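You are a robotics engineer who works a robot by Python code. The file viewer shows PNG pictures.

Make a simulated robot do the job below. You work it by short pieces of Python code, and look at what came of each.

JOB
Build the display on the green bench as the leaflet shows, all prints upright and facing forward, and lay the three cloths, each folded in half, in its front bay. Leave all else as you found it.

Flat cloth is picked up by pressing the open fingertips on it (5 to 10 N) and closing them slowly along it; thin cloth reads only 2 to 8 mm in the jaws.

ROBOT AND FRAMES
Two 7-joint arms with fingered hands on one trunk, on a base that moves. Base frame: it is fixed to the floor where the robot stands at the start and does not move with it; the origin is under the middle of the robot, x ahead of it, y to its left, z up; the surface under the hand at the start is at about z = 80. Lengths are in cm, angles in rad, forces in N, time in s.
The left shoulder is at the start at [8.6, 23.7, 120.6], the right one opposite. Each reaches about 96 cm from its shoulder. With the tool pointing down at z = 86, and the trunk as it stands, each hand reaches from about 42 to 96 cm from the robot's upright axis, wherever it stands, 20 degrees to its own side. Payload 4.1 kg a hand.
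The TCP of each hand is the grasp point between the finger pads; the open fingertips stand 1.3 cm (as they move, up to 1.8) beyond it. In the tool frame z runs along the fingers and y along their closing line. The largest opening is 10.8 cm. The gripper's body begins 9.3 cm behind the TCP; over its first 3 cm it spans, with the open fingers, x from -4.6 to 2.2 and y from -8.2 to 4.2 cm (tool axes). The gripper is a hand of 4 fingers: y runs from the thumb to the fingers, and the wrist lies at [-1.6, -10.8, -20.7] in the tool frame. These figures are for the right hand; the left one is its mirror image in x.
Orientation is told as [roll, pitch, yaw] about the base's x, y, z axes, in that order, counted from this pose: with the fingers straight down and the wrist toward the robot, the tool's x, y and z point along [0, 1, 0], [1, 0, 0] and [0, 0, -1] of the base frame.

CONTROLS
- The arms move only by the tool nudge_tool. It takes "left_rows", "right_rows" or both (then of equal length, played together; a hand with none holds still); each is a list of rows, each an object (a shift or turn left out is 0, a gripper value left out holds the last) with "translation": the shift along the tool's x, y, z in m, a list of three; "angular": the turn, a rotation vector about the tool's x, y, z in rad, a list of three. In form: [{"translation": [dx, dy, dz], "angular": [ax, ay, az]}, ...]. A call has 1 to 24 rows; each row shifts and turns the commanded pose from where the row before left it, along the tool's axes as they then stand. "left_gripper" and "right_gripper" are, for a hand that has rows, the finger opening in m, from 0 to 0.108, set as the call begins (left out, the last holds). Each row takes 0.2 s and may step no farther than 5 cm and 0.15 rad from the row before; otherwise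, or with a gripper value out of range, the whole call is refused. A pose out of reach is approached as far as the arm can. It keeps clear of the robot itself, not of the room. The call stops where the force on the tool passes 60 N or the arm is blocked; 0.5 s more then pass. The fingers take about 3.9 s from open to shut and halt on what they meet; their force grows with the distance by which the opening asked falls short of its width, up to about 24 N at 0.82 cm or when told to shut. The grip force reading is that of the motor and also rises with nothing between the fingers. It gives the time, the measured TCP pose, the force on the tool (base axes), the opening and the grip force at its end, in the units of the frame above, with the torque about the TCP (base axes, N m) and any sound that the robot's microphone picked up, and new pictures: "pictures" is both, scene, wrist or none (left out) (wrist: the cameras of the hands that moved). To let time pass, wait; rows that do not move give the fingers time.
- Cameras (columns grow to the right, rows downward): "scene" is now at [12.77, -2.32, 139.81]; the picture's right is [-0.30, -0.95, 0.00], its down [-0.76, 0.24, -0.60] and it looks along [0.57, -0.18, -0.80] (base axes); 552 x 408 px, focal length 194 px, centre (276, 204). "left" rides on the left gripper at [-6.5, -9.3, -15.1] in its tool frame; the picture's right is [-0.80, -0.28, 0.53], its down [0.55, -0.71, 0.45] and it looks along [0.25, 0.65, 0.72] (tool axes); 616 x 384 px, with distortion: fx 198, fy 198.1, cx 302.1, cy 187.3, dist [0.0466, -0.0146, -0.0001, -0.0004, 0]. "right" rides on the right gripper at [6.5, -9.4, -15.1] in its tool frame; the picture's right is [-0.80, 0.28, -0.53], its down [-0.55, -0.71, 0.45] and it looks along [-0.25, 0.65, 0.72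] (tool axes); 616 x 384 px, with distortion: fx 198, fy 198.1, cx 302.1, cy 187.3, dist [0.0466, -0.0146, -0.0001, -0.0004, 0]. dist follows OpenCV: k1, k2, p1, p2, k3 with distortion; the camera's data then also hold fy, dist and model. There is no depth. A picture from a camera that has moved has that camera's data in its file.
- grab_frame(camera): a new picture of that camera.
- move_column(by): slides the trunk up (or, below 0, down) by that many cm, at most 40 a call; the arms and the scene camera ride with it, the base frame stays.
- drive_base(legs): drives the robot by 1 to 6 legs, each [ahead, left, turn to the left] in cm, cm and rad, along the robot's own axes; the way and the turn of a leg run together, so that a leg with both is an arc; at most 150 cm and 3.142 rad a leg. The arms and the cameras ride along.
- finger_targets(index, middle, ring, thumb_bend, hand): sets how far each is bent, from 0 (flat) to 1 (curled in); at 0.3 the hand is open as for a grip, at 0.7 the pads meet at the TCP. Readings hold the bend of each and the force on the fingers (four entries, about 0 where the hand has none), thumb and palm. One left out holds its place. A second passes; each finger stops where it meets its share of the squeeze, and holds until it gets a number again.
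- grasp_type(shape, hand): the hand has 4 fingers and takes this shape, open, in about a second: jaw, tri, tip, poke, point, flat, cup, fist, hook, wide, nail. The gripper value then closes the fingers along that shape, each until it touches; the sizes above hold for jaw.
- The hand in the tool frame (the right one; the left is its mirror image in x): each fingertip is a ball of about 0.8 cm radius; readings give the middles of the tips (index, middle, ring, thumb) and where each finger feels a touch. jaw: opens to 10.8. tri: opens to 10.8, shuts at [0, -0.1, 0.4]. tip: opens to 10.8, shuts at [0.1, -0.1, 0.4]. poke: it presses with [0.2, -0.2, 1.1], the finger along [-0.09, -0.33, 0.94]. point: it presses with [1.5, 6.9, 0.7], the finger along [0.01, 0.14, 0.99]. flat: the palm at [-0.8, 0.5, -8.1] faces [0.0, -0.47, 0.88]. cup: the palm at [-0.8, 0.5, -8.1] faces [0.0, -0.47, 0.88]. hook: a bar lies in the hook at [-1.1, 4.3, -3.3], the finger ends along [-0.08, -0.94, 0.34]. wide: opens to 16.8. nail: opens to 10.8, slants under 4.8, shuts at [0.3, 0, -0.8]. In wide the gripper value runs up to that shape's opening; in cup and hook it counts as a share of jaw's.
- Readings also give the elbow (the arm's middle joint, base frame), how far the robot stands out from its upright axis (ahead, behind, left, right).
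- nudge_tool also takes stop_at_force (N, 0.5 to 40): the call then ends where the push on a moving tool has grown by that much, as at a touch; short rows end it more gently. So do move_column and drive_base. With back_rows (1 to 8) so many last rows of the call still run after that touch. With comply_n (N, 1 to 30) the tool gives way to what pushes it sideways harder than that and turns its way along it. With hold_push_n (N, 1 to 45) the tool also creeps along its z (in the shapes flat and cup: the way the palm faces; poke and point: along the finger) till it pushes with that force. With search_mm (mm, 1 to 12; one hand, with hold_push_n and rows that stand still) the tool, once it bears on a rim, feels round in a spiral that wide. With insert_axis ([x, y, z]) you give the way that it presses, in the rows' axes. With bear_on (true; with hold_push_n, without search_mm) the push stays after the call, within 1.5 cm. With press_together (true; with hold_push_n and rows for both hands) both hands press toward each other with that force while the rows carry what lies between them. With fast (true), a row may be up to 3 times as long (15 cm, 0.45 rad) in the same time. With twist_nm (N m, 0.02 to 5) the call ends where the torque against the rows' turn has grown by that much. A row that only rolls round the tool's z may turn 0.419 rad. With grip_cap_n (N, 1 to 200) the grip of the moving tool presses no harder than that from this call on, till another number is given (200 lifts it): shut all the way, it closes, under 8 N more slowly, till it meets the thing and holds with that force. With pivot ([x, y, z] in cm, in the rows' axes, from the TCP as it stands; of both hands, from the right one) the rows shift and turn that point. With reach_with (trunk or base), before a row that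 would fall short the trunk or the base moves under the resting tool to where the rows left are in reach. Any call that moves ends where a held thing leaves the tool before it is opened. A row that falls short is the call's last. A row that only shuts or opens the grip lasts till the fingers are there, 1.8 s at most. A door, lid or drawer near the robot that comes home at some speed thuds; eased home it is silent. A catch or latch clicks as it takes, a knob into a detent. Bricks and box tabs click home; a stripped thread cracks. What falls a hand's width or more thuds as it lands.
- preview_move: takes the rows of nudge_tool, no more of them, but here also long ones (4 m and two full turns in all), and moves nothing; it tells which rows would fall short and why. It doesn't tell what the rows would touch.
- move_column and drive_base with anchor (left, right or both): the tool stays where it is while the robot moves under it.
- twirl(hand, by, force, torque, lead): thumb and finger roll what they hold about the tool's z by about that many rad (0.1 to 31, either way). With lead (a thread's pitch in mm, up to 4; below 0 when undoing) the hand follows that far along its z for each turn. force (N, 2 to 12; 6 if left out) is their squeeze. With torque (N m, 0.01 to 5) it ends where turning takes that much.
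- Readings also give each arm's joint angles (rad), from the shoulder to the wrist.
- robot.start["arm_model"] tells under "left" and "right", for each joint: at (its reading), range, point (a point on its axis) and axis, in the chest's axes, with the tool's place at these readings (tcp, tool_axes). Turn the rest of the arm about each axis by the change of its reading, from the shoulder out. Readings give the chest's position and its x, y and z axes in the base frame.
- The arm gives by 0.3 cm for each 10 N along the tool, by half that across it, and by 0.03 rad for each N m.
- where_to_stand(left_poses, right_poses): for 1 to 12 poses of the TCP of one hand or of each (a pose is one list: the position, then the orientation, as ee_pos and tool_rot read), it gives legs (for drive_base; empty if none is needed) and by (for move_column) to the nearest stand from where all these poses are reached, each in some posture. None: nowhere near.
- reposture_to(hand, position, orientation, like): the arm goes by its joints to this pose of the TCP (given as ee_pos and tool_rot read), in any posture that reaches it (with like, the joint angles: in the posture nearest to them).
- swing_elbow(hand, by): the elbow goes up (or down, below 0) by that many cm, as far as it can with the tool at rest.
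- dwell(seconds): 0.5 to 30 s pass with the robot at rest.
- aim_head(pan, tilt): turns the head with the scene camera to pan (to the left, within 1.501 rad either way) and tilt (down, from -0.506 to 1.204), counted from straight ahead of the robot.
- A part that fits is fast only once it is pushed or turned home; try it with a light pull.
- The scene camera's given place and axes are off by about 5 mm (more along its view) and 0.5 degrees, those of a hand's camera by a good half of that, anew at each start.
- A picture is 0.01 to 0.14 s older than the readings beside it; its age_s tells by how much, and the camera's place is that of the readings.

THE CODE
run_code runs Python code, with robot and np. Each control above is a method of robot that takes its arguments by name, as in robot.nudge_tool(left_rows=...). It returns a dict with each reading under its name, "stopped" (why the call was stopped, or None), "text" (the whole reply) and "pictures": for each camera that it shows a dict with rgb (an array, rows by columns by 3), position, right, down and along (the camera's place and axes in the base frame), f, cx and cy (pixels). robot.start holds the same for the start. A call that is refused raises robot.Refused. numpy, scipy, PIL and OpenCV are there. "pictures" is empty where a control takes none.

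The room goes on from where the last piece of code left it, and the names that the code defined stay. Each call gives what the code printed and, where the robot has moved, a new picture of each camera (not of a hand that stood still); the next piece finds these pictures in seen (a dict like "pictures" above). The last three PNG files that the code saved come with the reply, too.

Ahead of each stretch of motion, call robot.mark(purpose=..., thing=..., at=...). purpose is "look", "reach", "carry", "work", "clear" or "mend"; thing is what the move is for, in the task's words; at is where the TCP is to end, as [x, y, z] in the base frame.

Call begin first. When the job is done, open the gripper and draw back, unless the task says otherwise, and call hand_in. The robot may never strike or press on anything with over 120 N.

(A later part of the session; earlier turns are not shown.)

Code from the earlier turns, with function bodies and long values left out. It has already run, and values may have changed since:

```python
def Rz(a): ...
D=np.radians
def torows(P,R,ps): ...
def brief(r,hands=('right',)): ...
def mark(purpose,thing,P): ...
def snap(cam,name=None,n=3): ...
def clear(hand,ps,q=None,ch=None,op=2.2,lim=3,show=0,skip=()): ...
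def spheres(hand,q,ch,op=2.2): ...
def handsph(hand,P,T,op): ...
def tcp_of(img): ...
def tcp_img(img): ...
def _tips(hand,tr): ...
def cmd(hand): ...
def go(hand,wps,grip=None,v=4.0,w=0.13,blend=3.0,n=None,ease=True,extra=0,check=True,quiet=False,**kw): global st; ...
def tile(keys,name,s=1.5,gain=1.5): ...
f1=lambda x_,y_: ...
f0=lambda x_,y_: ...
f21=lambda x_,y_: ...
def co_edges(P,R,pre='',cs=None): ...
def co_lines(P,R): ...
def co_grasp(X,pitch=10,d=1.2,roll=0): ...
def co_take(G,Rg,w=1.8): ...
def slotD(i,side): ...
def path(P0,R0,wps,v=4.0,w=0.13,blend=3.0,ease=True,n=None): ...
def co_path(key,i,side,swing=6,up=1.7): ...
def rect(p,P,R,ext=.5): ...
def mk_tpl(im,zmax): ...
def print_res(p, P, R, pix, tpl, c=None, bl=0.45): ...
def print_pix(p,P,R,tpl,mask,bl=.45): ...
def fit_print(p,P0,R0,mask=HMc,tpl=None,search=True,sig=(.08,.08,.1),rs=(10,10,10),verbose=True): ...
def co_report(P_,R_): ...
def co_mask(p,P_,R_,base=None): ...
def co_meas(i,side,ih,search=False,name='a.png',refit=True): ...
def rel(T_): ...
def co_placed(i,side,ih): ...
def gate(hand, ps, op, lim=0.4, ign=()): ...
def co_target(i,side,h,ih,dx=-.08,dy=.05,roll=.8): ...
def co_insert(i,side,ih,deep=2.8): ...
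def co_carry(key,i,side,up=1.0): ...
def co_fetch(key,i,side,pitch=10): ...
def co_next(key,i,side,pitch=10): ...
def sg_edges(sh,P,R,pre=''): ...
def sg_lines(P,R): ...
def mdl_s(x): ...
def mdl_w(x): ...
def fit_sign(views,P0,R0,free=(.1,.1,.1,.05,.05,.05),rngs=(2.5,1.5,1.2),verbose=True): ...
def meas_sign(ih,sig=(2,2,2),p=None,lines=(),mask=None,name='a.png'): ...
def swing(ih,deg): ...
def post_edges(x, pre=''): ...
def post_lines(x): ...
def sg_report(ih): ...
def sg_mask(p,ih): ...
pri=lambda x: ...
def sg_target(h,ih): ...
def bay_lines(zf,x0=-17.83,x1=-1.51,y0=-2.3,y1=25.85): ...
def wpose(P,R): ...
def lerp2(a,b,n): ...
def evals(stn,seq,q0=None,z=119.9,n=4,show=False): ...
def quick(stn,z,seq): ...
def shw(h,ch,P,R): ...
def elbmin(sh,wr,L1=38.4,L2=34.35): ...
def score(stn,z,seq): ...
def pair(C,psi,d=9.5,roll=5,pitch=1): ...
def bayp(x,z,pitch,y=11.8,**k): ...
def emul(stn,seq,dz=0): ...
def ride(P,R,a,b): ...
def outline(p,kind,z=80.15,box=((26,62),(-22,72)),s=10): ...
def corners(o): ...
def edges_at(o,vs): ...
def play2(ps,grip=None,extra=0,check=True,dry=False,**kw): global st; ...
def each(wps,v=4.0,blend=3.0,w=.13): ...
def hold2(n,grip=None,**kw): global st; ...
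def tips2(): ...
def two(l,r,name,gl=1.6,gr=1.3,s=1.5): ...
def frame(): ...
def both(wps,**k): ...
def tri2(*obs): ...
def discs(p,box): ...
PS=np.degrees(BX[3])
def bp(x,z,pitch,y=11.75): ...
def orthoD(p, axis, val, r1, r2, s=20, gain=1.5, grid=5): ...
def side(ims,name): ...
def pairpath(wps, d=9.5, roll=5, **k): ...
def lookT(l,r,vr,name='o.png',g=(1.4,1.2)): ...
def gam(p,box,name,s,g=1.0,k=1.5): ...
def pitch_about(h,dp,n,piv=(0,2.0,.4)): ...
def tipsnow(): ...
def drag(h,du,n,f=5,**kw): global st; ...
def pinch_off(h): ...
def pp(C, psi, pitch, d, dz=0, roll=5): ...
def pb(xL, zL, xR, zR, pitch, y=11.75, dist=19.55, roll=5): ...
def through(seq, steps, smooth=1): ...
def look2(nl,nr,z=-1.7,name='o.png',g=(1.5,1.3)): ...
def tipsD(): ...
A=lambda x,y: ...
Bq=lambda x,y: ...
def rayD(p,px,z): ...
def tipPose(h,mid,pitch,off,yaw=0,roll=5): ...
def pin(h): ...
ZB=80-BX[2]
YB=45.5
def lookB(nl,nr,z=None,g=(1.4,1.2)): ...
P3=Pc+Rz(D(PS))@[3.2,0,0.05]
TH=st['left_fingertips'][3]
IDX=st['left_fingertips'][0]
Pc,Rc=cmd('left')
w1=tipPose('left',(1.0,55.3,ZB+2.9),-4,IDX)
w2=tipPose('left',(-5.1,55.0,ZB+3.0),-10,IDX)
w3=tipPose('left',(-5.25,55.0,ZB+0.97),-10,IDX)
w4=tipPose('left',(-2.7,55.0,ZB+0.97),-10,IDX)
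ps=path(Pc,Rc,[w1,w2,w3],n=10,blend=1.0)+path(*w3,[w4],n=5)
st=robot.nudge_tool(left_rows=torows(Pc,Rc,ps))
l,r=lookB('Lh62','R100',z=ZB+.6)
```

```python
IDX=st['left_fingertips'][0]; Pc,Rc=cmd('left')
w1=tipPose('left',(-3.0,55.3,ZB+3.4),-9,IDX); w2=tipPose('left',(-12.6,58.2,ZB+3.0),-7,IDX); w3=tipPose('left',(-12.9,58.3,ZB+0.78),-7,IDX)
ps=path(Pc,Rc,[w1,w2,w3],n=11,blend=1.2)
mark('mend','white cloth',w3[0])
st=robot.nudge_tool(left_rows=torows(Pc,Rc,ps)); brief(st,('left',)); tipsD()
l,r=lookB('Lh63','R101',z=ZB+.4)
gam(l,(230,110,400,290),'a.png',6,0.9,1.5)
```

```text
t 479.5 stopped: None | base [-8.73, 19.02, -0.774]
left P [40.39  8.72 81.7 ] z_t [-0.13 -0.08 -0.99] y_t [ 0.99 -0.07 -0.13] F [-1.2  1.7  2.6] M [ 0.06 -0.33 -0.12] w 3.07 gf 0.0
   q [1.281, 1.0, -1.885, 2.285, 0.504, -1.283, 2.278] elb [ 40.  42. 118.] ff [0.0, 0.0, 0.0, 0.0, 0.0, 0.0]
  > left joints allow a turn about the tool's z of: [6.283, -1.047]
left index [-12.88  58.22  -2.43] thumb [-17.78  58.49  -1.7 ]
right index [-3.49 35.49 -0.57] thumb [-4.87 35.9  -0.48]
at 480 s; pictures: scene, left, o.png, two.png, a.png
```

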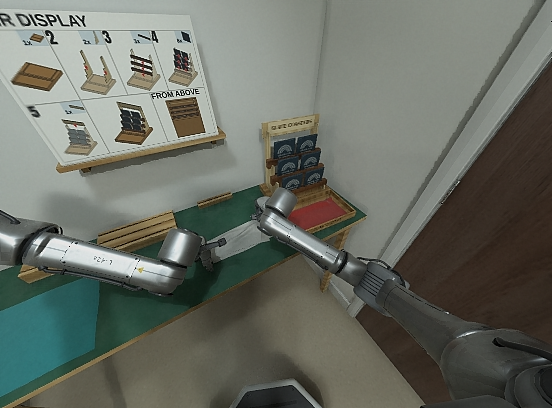

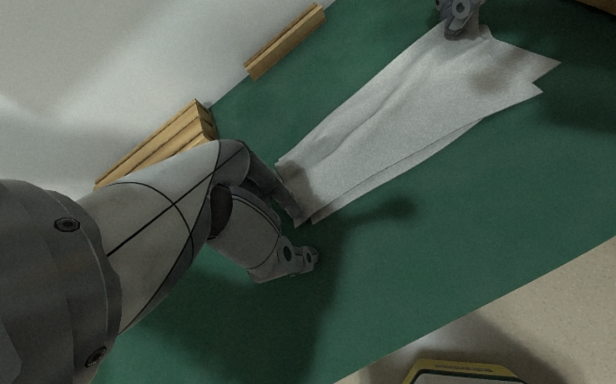

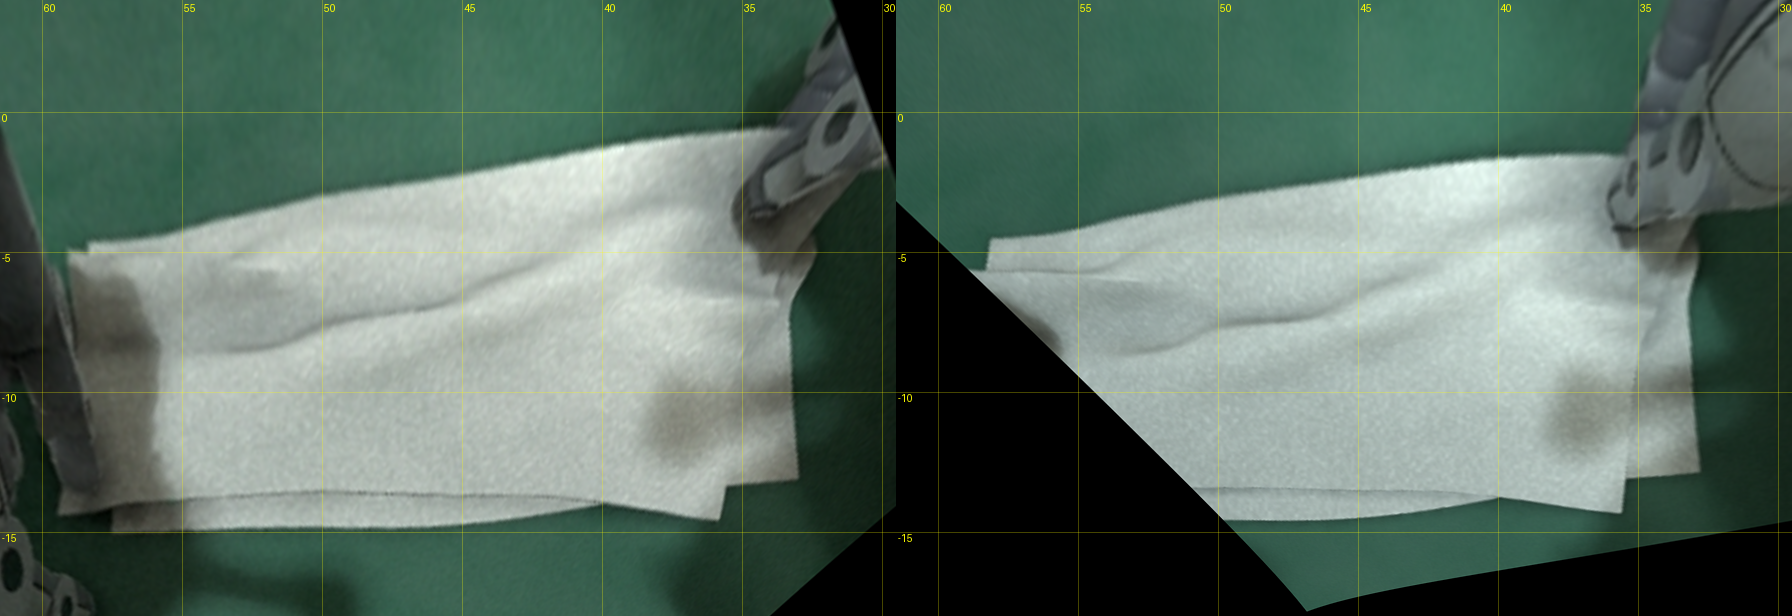

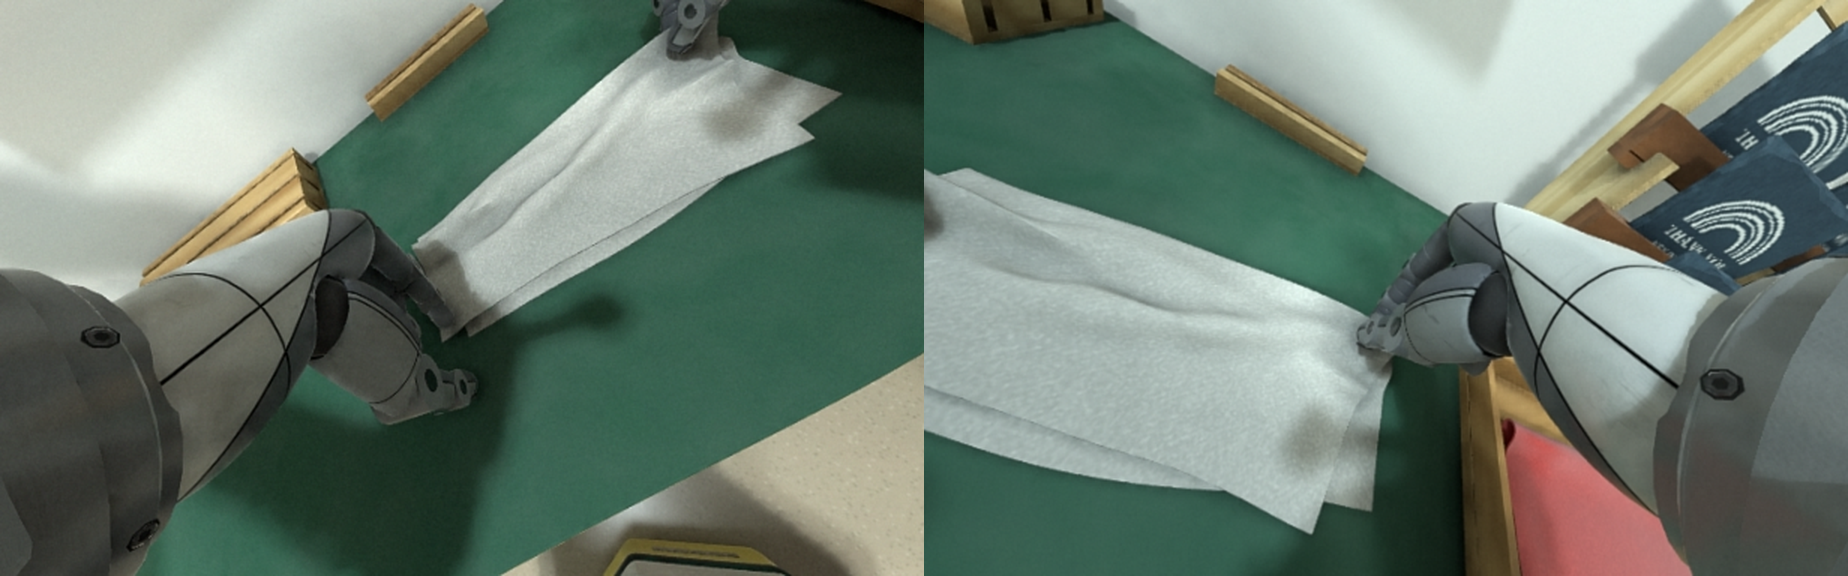

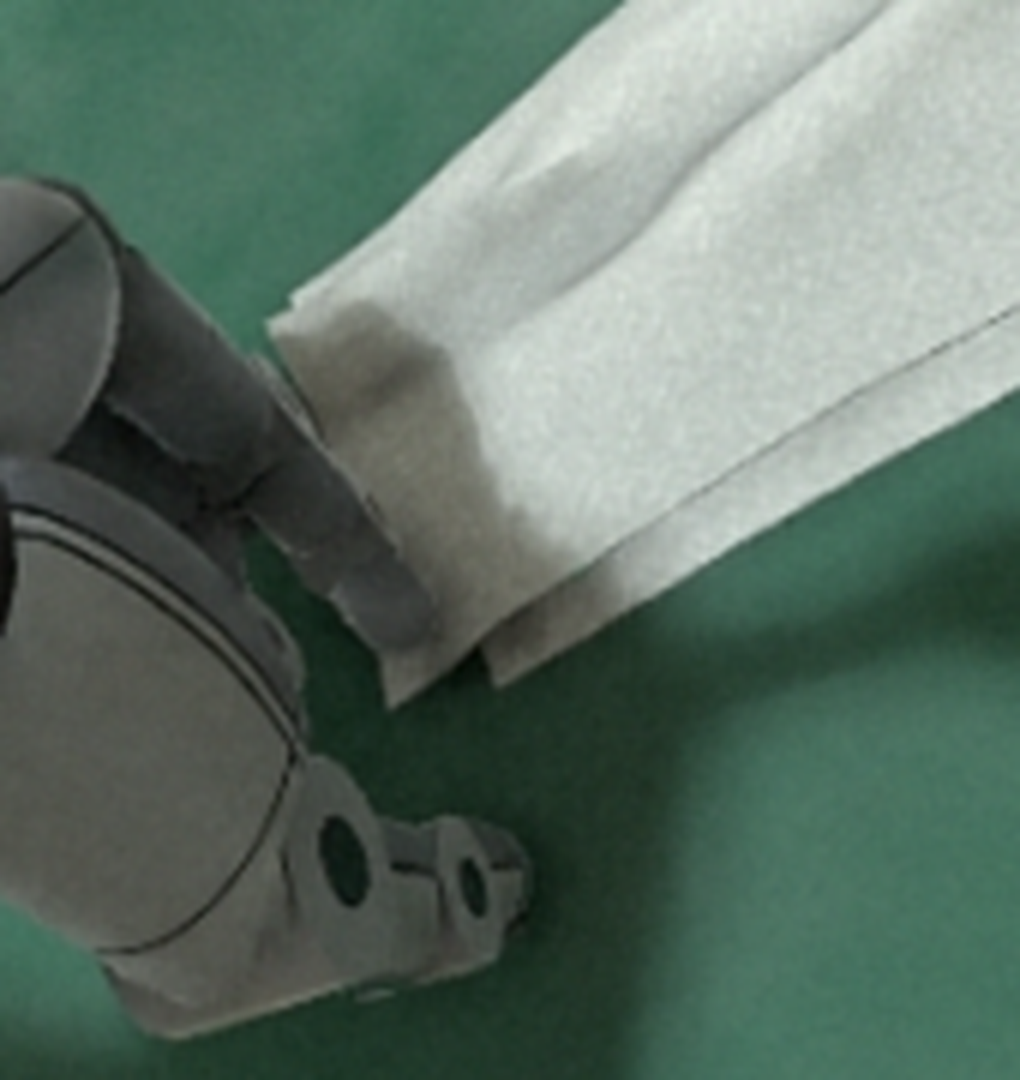

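```python
Pc,Rc=cmd('left')
w1=tipPose('left',(-15.6,58.05,ZB+0.78),-7,IDX); w2=tipPose('left',(-17.0,57.0,ZB+0.78),-7,IDX)
pl=path(Pc,Rc,[w1,w2],n=8,blend=.8)
Pr,Rr=cmd('right'); pr=path(Pr,Rr,[(Pr+Rz(D(PS))@[-.8,.8,0],Rr)],n=8)
play2({'left':pl,'right':pr}); tipsD()
l,r=lookB('Lh64','R102',z=ZB+.4)
gam(l,(230,110,400,290),'a.png',6,0.9,1.5)
```

```text
rows 8 max step 0.7 cm 0.00 rad every row is in reach
t 481.6 stopped: None | base [-8.73, 19.02, -0.774]
left P [36.17  7.77 81.59] z_t [-0.13 -0.08 -0.99] y_t [ 0.99 -0.07 -0.12] F [2.6 1.9 3.6] M [ 0.03  0.14 -0.33] w 3.26 gf 0.1
   q [1.262, 0.935, -1.897, 2.36, 0.469, -1.401, 2.368] elb [ 40.  41. 117.] ff [0.0, 0.0, 0.0, 0.0, 0.0, 0.0]
right P [ 47.56 -13.88  82.84] z_t [ 0.12  0.07 -0.99] y_t [ 0.98 -0.14  0.11] F [ 0.1 -0.5 -0.4] M [ 0.24 -0.16  0.14] w 0.59 gf 15.0
   q [0.654, 0.297, -0.761, 1.686, 0.253, -1.258, 0.766] elb [  3. -26.  92.] ff [0.1, 0.0, 0.0, 0.0, 0.1, 0.0]
  > left joints allow a turn about the tool's z of: [6.283, -0.873]
  > right joints allow a turn about the tool's z of: [1.745, -2.443]
left index [-17.13  57.    -2.37] thumb [-21.92  57.21  -1.82]
right index [-4.34 36.27 -0.64] thumb [-5.73 36.68 -0.55]
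at 482 s; pictures: scene, right, left, o.png, two.png, a.png
```

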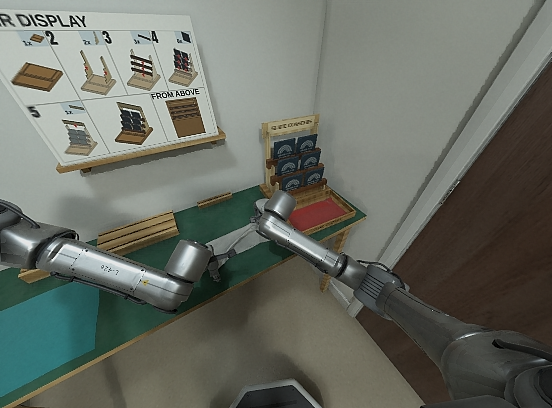

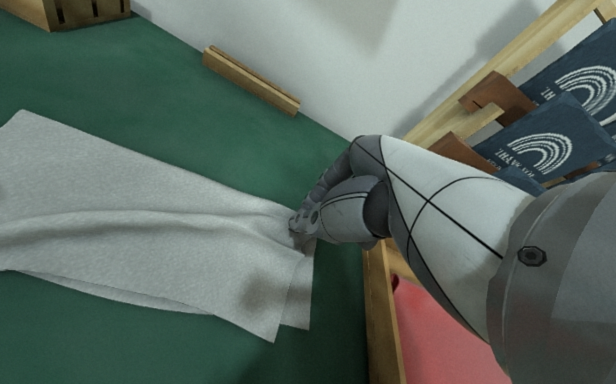

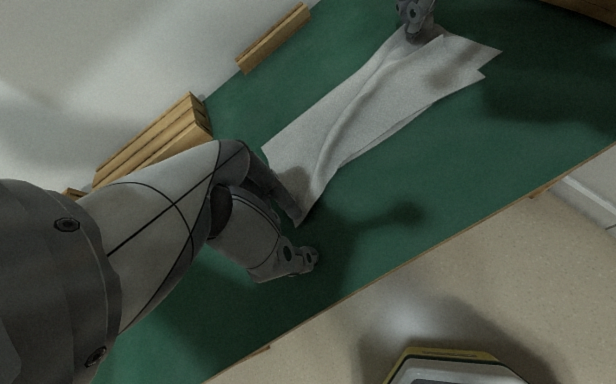

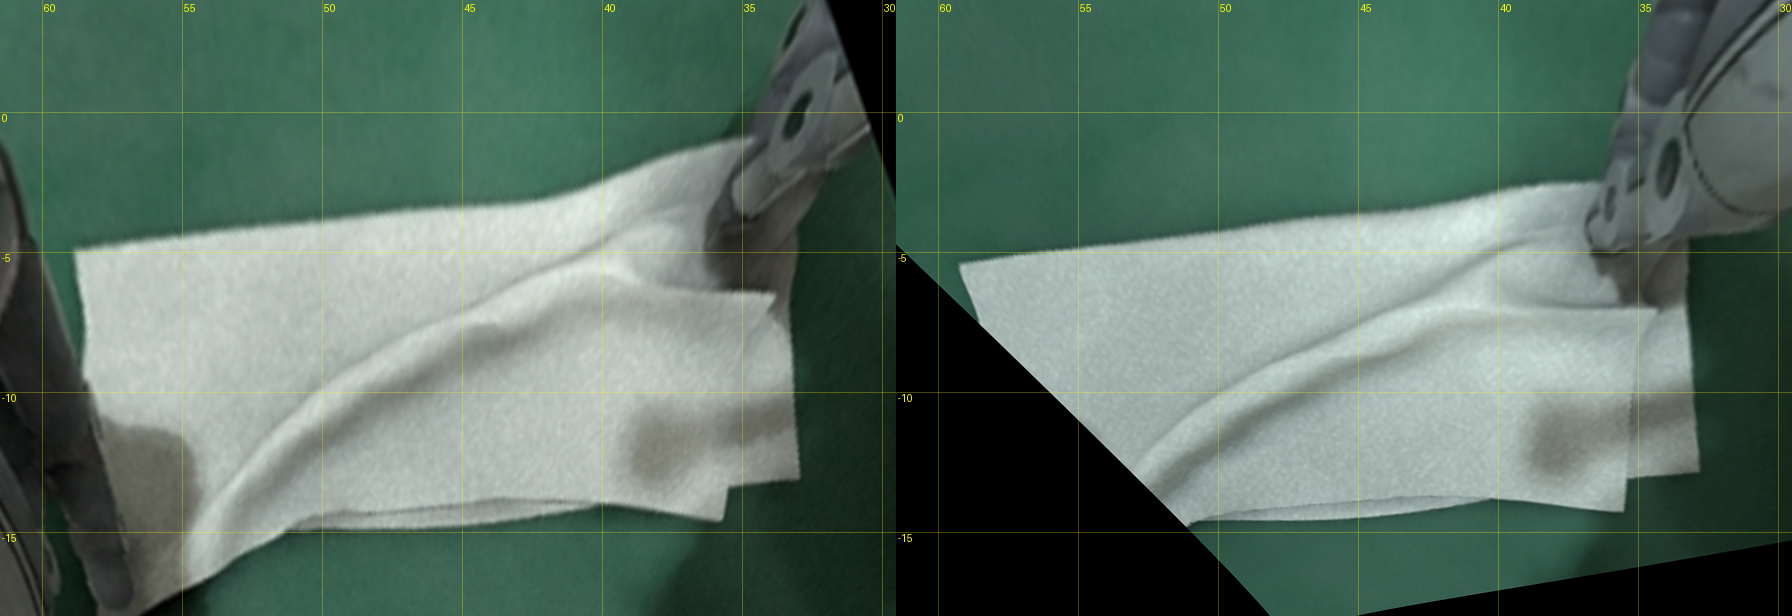

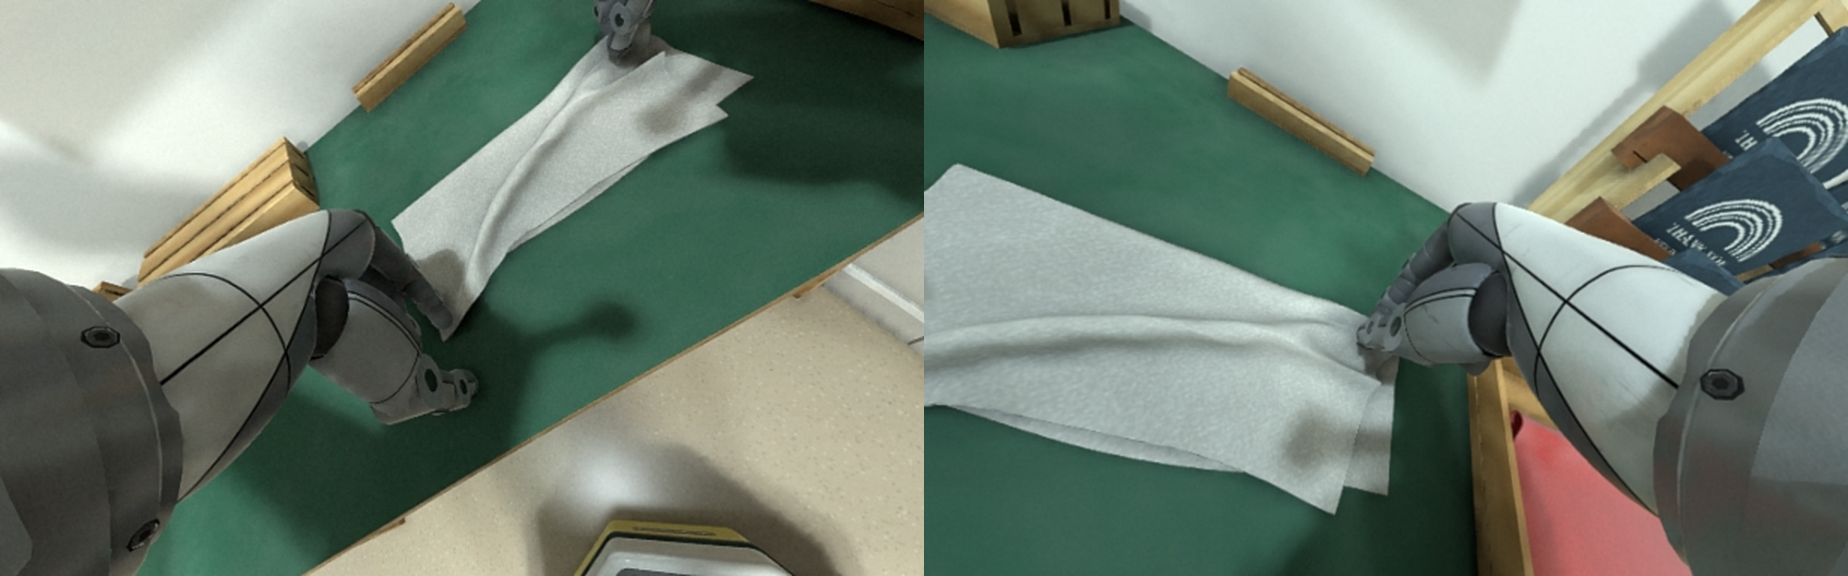

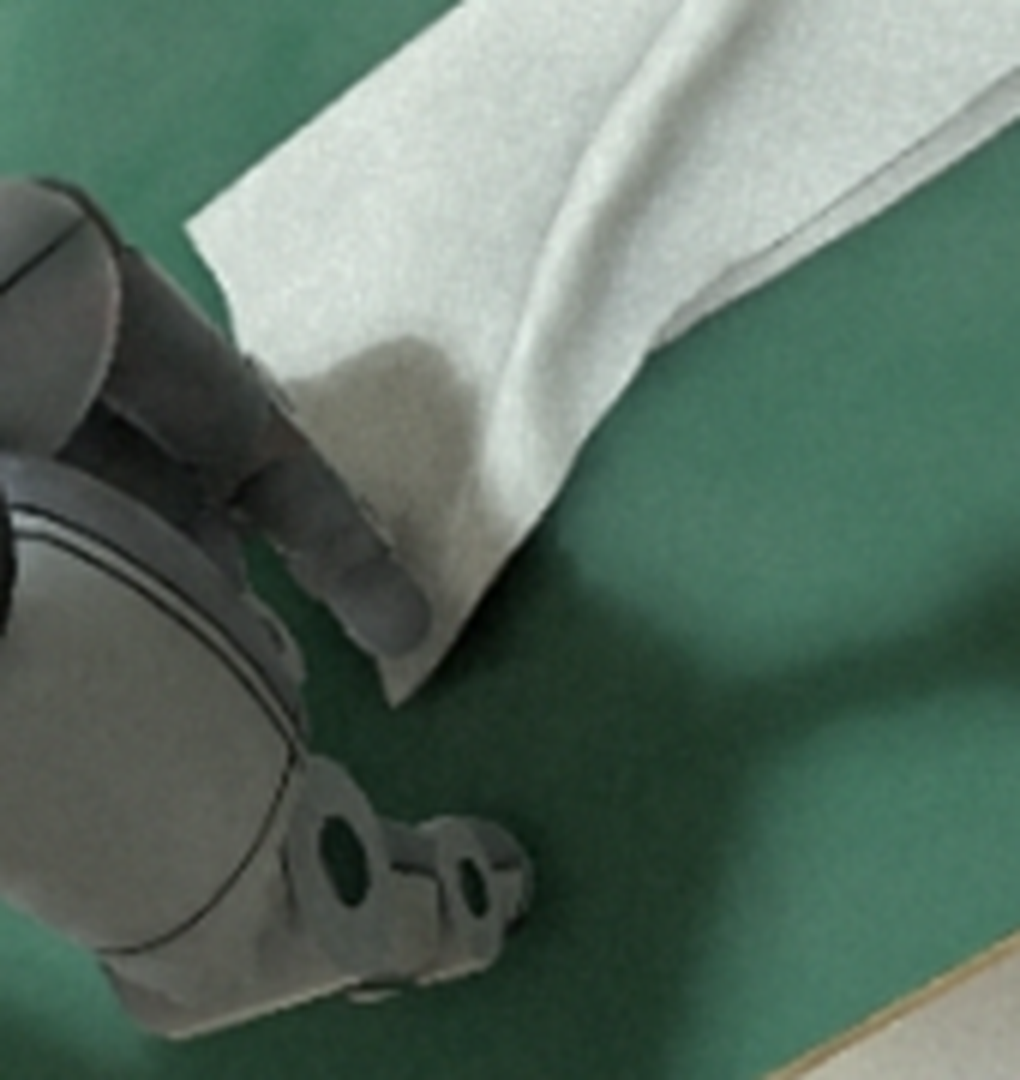

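```python
TH=st['left_fingertips'][3]; IDX=st['left_fingertips'][0]; Pc,Rc=cmd('left')
w1=tipPose('left',(-16.9,57.0,ZB+3.0),-6,IDX); w2=tipPose('left',(-7.6,55.8,ZB+3.0),-2,TH)
ps=path(Pc,Rc,[w1,w2],n=9,blend=1.0)
mark('mend','white cloth',w2[0])
st=robot.nudge_tool(left_rows=torows(Pc,Rc,ps)); brief(st,('left',)); tipsD()
def lookB(nl,nr,z=None,g=(1.4,1.2)):
    l=snap('left',nl); r=snap('right',nr); z=ZB+.5 if z is None else z
    side([orthoD(l,'z',z,(-20,2),(YB-15,YB+17),s=28,gain=g[0]),orthoD(r,'z',z,(-20,2),(YB-15,YB+17),s=28,gain=g[1])],'o.png'); two(l,r,'two.png',gl=g[0],gr=g[1]); return l,r
l,r=lookB('Lh65','R103',z=ZB+.6)
s=snap('scene','S_w5',n=6)
side([orthoD(s,'z',ZB+.3,(-20,2),(YB-15,YB+17),s=28,gain=1.4)],'b.png')
```

```text
t 483.9 stopped: None | base [-8.73, 19.02, -0.774]
left P [50.38  5.17 83.34] z_t [-0.04 -0.08 -1.  ] y_t [ 1.   -0.08 -0.04] F [-0.5  1.5  0.6] M [-0.22 -0.24 -0.06] w 2.92 gf 0.1
   q [1.349, 0.953, -1.847, 2.035, 0.576, -1.159, 2.149] elb [ 41.  40. 120.] ff [0.1, 0.0, 0.0, 0.0, 0.0, 0.1]
  > left joints allow a turn about the tool's z of: [6.283, -1.396]
left index [-2.67 55.39 -0.58] thumb [-7.53 55.72 -0.29]
right index [-4.33 36.25 -0.63] thumb [-5.71 36.66 -0.54]
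at 484 s; pictures: scene, left, o.png, two.png, b.png
```

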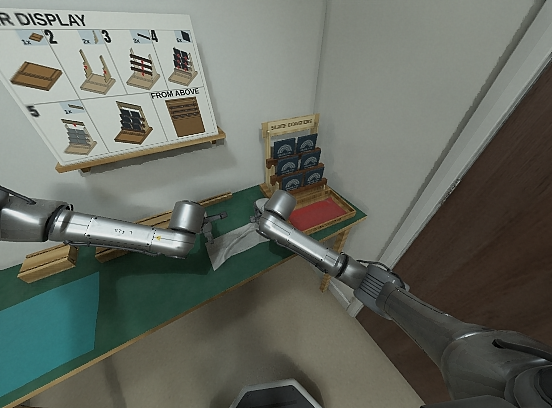

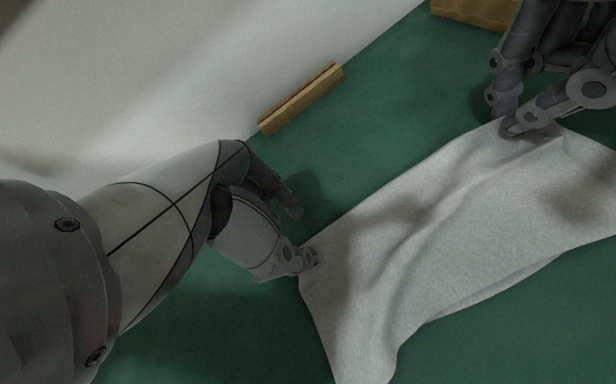

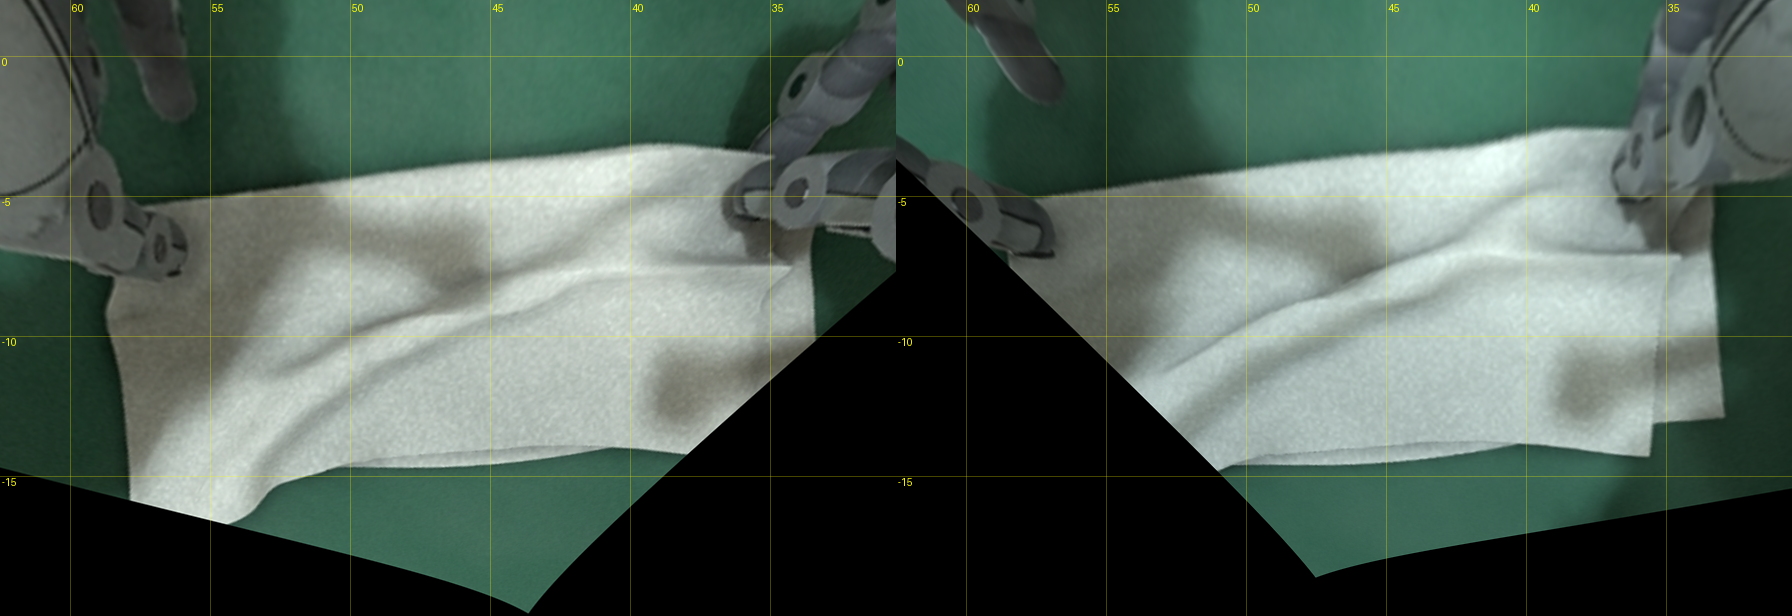

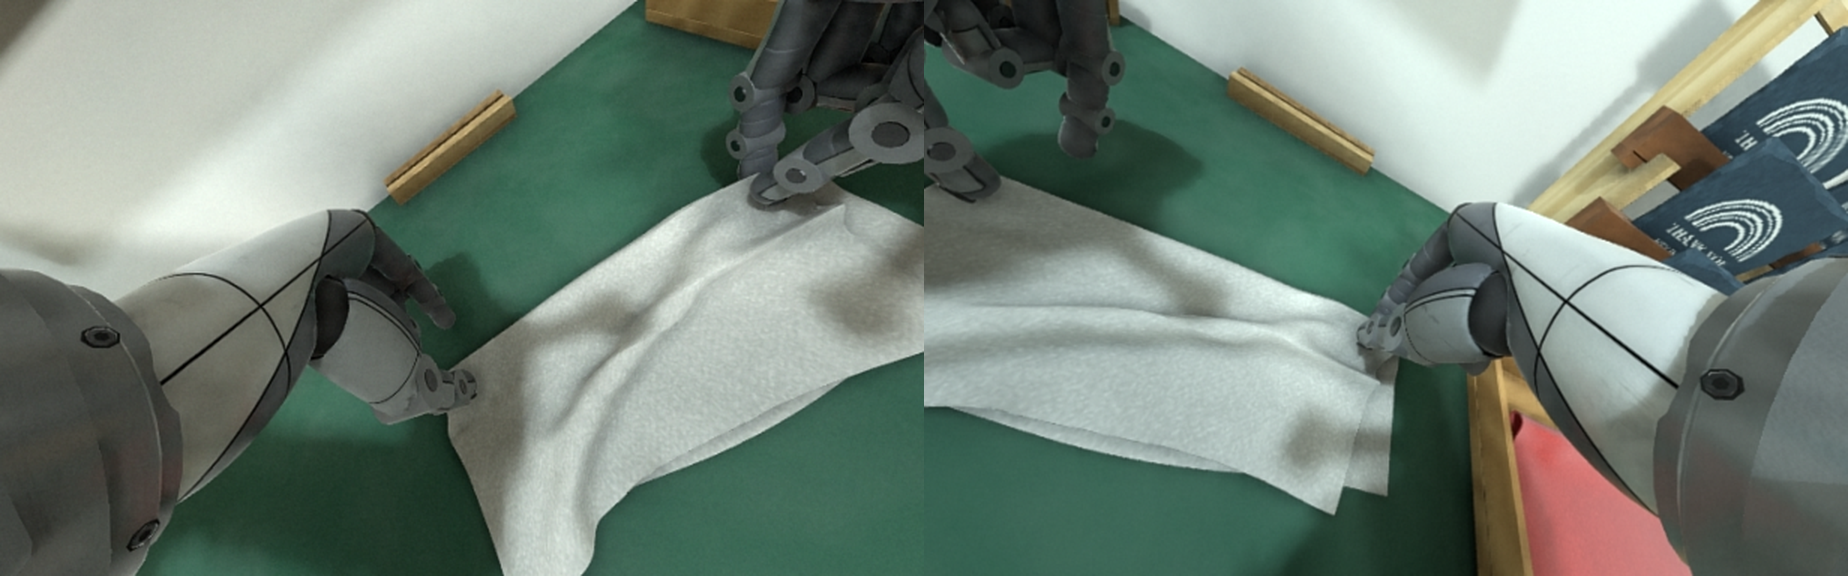

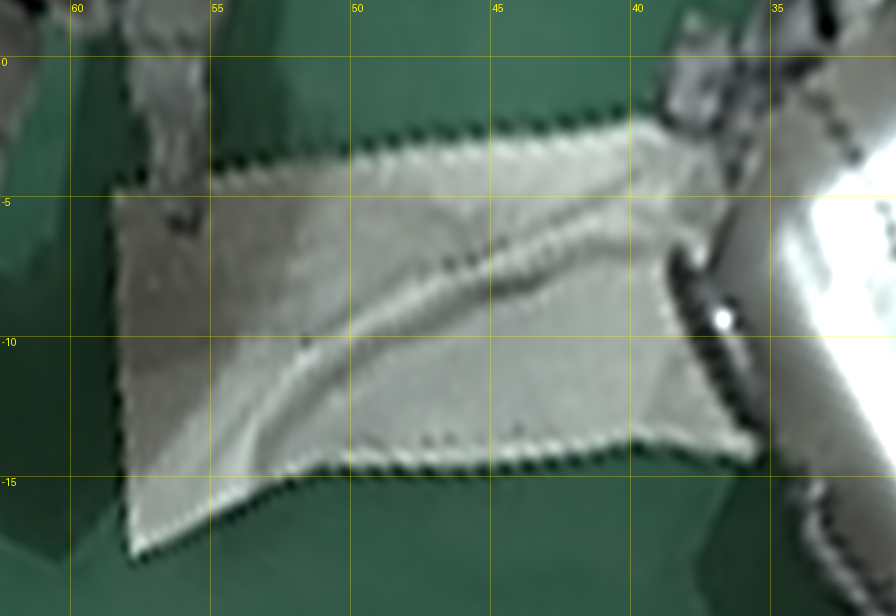

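```python
TH=(0.14,-2.12,0.3); Pc,Rc=cmd('left')
w2=tipPose('left',(-7.65,55.95,ZB+1.08),-0.5,TH)
ps=path(Pc,Rc,[w2],n=5)
st=robot.nudge_tool(left_rows=torows(Pc,Rc,ps),left_gripper=0.026); brief(st,('left',)); tipsD(); print(st['left_fingertips'])
l,r=lookB('Lh66','R104',z=ZB+.6)
gam(r,(0,60,160,220),'b.png',6,0.9,1.4)
```

```text
t 485.4 stopped: None | base [-8.73, 19.02, -0.774]
left P [49.87  5.44 81.51] z_t [-0.02 -0.09 -1.  ] y_t [ 1.   -0.08 -0.01] F [-0.5 -0.1  1.9] M [-0.13 -0.04  0.04] w 2.77 gf 0.1
   q [1.304, 0.935, -1.855, 2.026, 0.499, -1.182, 2.182] elb [ 41.  40. 118.] ff [0.1, 0.1, 0.1, 0.1, 0.0, 0.1]
  > left joints allow a turn about the tool's z of: [6.283, -1.396]
left index [-3.52 55.66 -2.27] thumb [-7.69 55.81 -2.15]
right index [-4.34 36.25 -0.62] thumb [-5.72 36.66 -0.53]
[[-0.07, 2.04, 0.4], [0.91, -0.4, -5.08], [2.75, -0.75, -5.95], [0.07, -2.13, 0.32]]
at 485 s; pictures: scene, left, o.png, two.png, b.png
```

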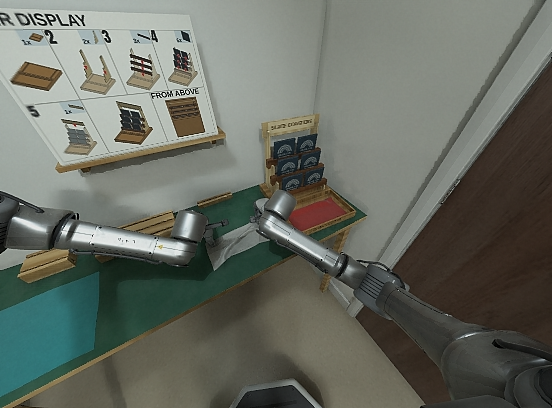

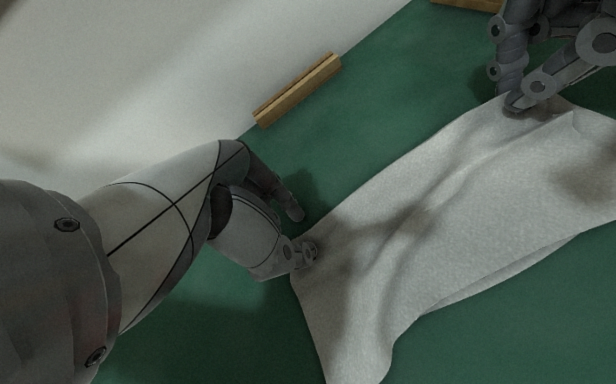

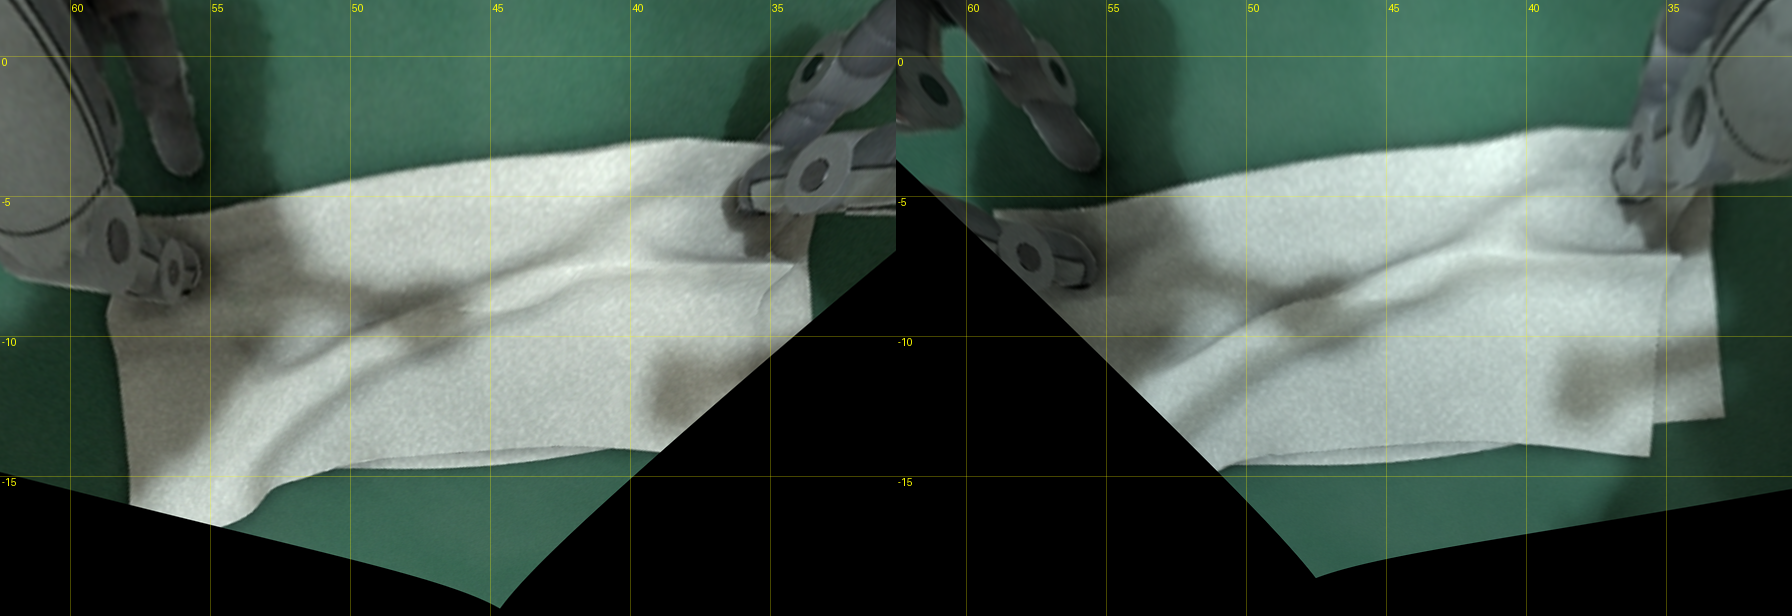

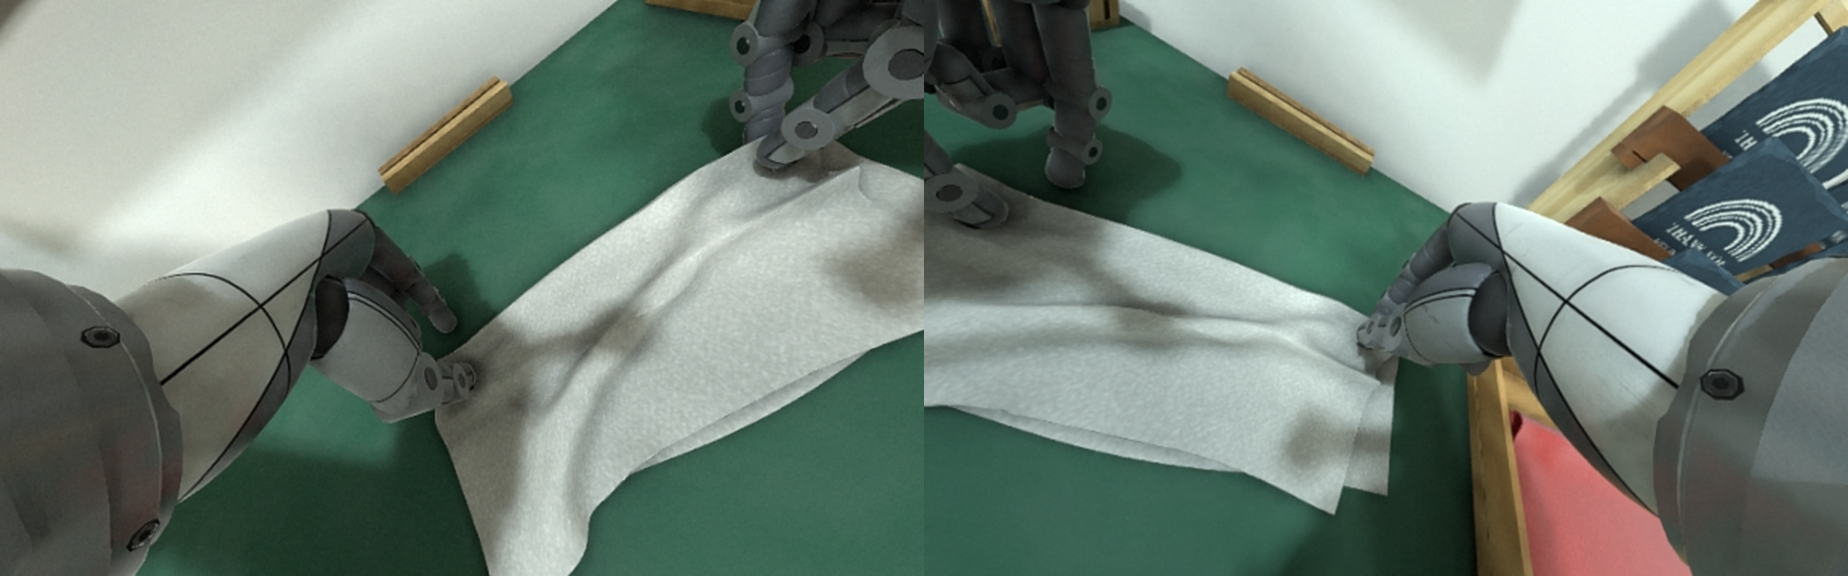

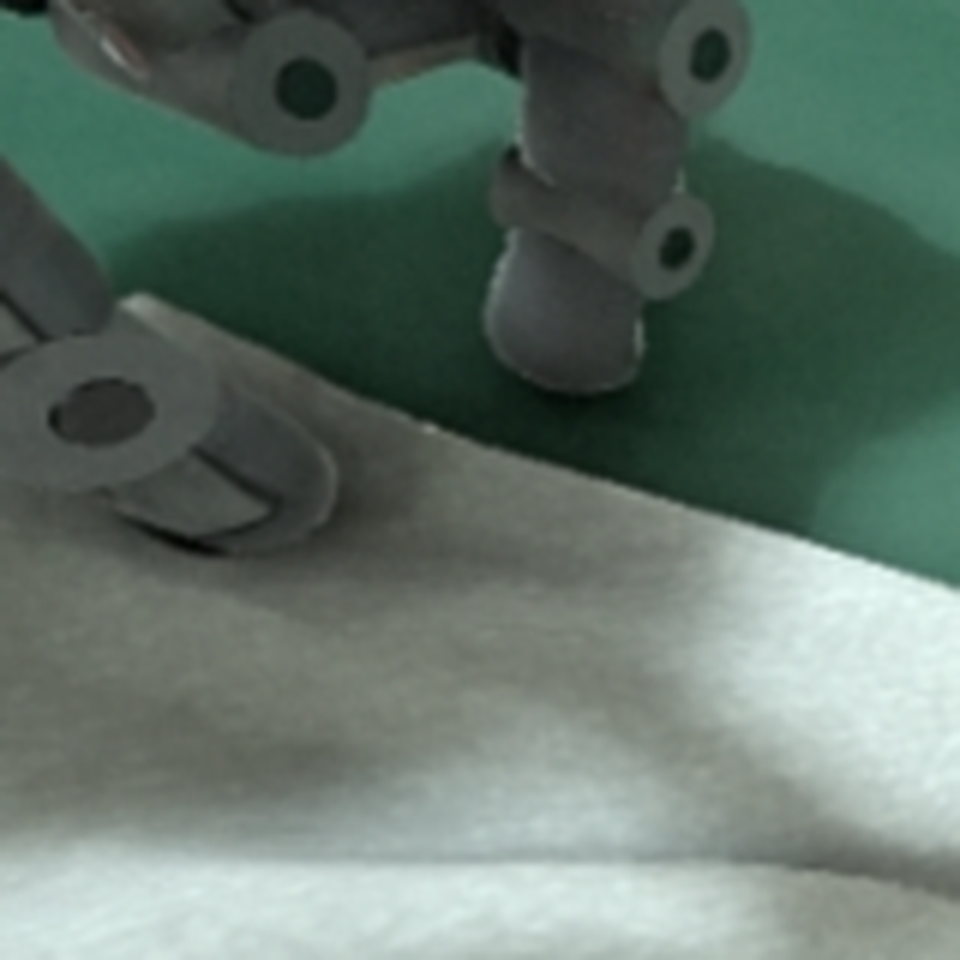

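```python
Pc,Rc=cmd('left'); TH=(0.05,-1.47,0.3)
w2=tipPose('left',(-7.65,55.9,ZB+1.0),-2,TH)
ps=path(Pc,Rc,[w2],n=3)
st=robot.nudge_tool(left_rows=torows(Pc,Rc,ps),left_gripper=0.013); brief(st,('left',)); tipsD(); print(st['left_fingertips'])
l,r=lookB('Lh67','R105',z=ZB+.6)
gam(r,(0,60,160,220),'b.png',6,0.9,1.4)
```

```text
t 486.7 stopped: None | base [-8.73, 19.02, -0.774]
left P [49.36  5.62 81.34] z_t [-0.04 -0.08 -1.  ] y_t [ 1.   -0.08 -0.03] F [ 1.  -0.7  2.8] M [ 0.07 -0.08  0.  ] w 1.41 gf 7.1
   q [1.302, 0.941, -1.852, 2.035, 0.52, -1.175, 2.175] elb [ 41.  40. 118.] ff [0.0, 0.1, 0.0, 0.1, 0.1, 0.0]
  > left joints allow a turn about the tool's z of: [6.283, -1.396]
left index [-4.92 55.75 -2.52] thumb [-7.24 55.77 -2.12]
right index [-4.32 36.27 -0.63] thumb [-5.71 36.68 -0.54]
[[-0.12, 1.18, 0.47], [0.97, -0.36, -5.23], [2.7, -0.8, -6.24], [-0.12, -1.15, 0.15]]
at 487 s; pictures: scene, left, o.png, two.png, b.png
```

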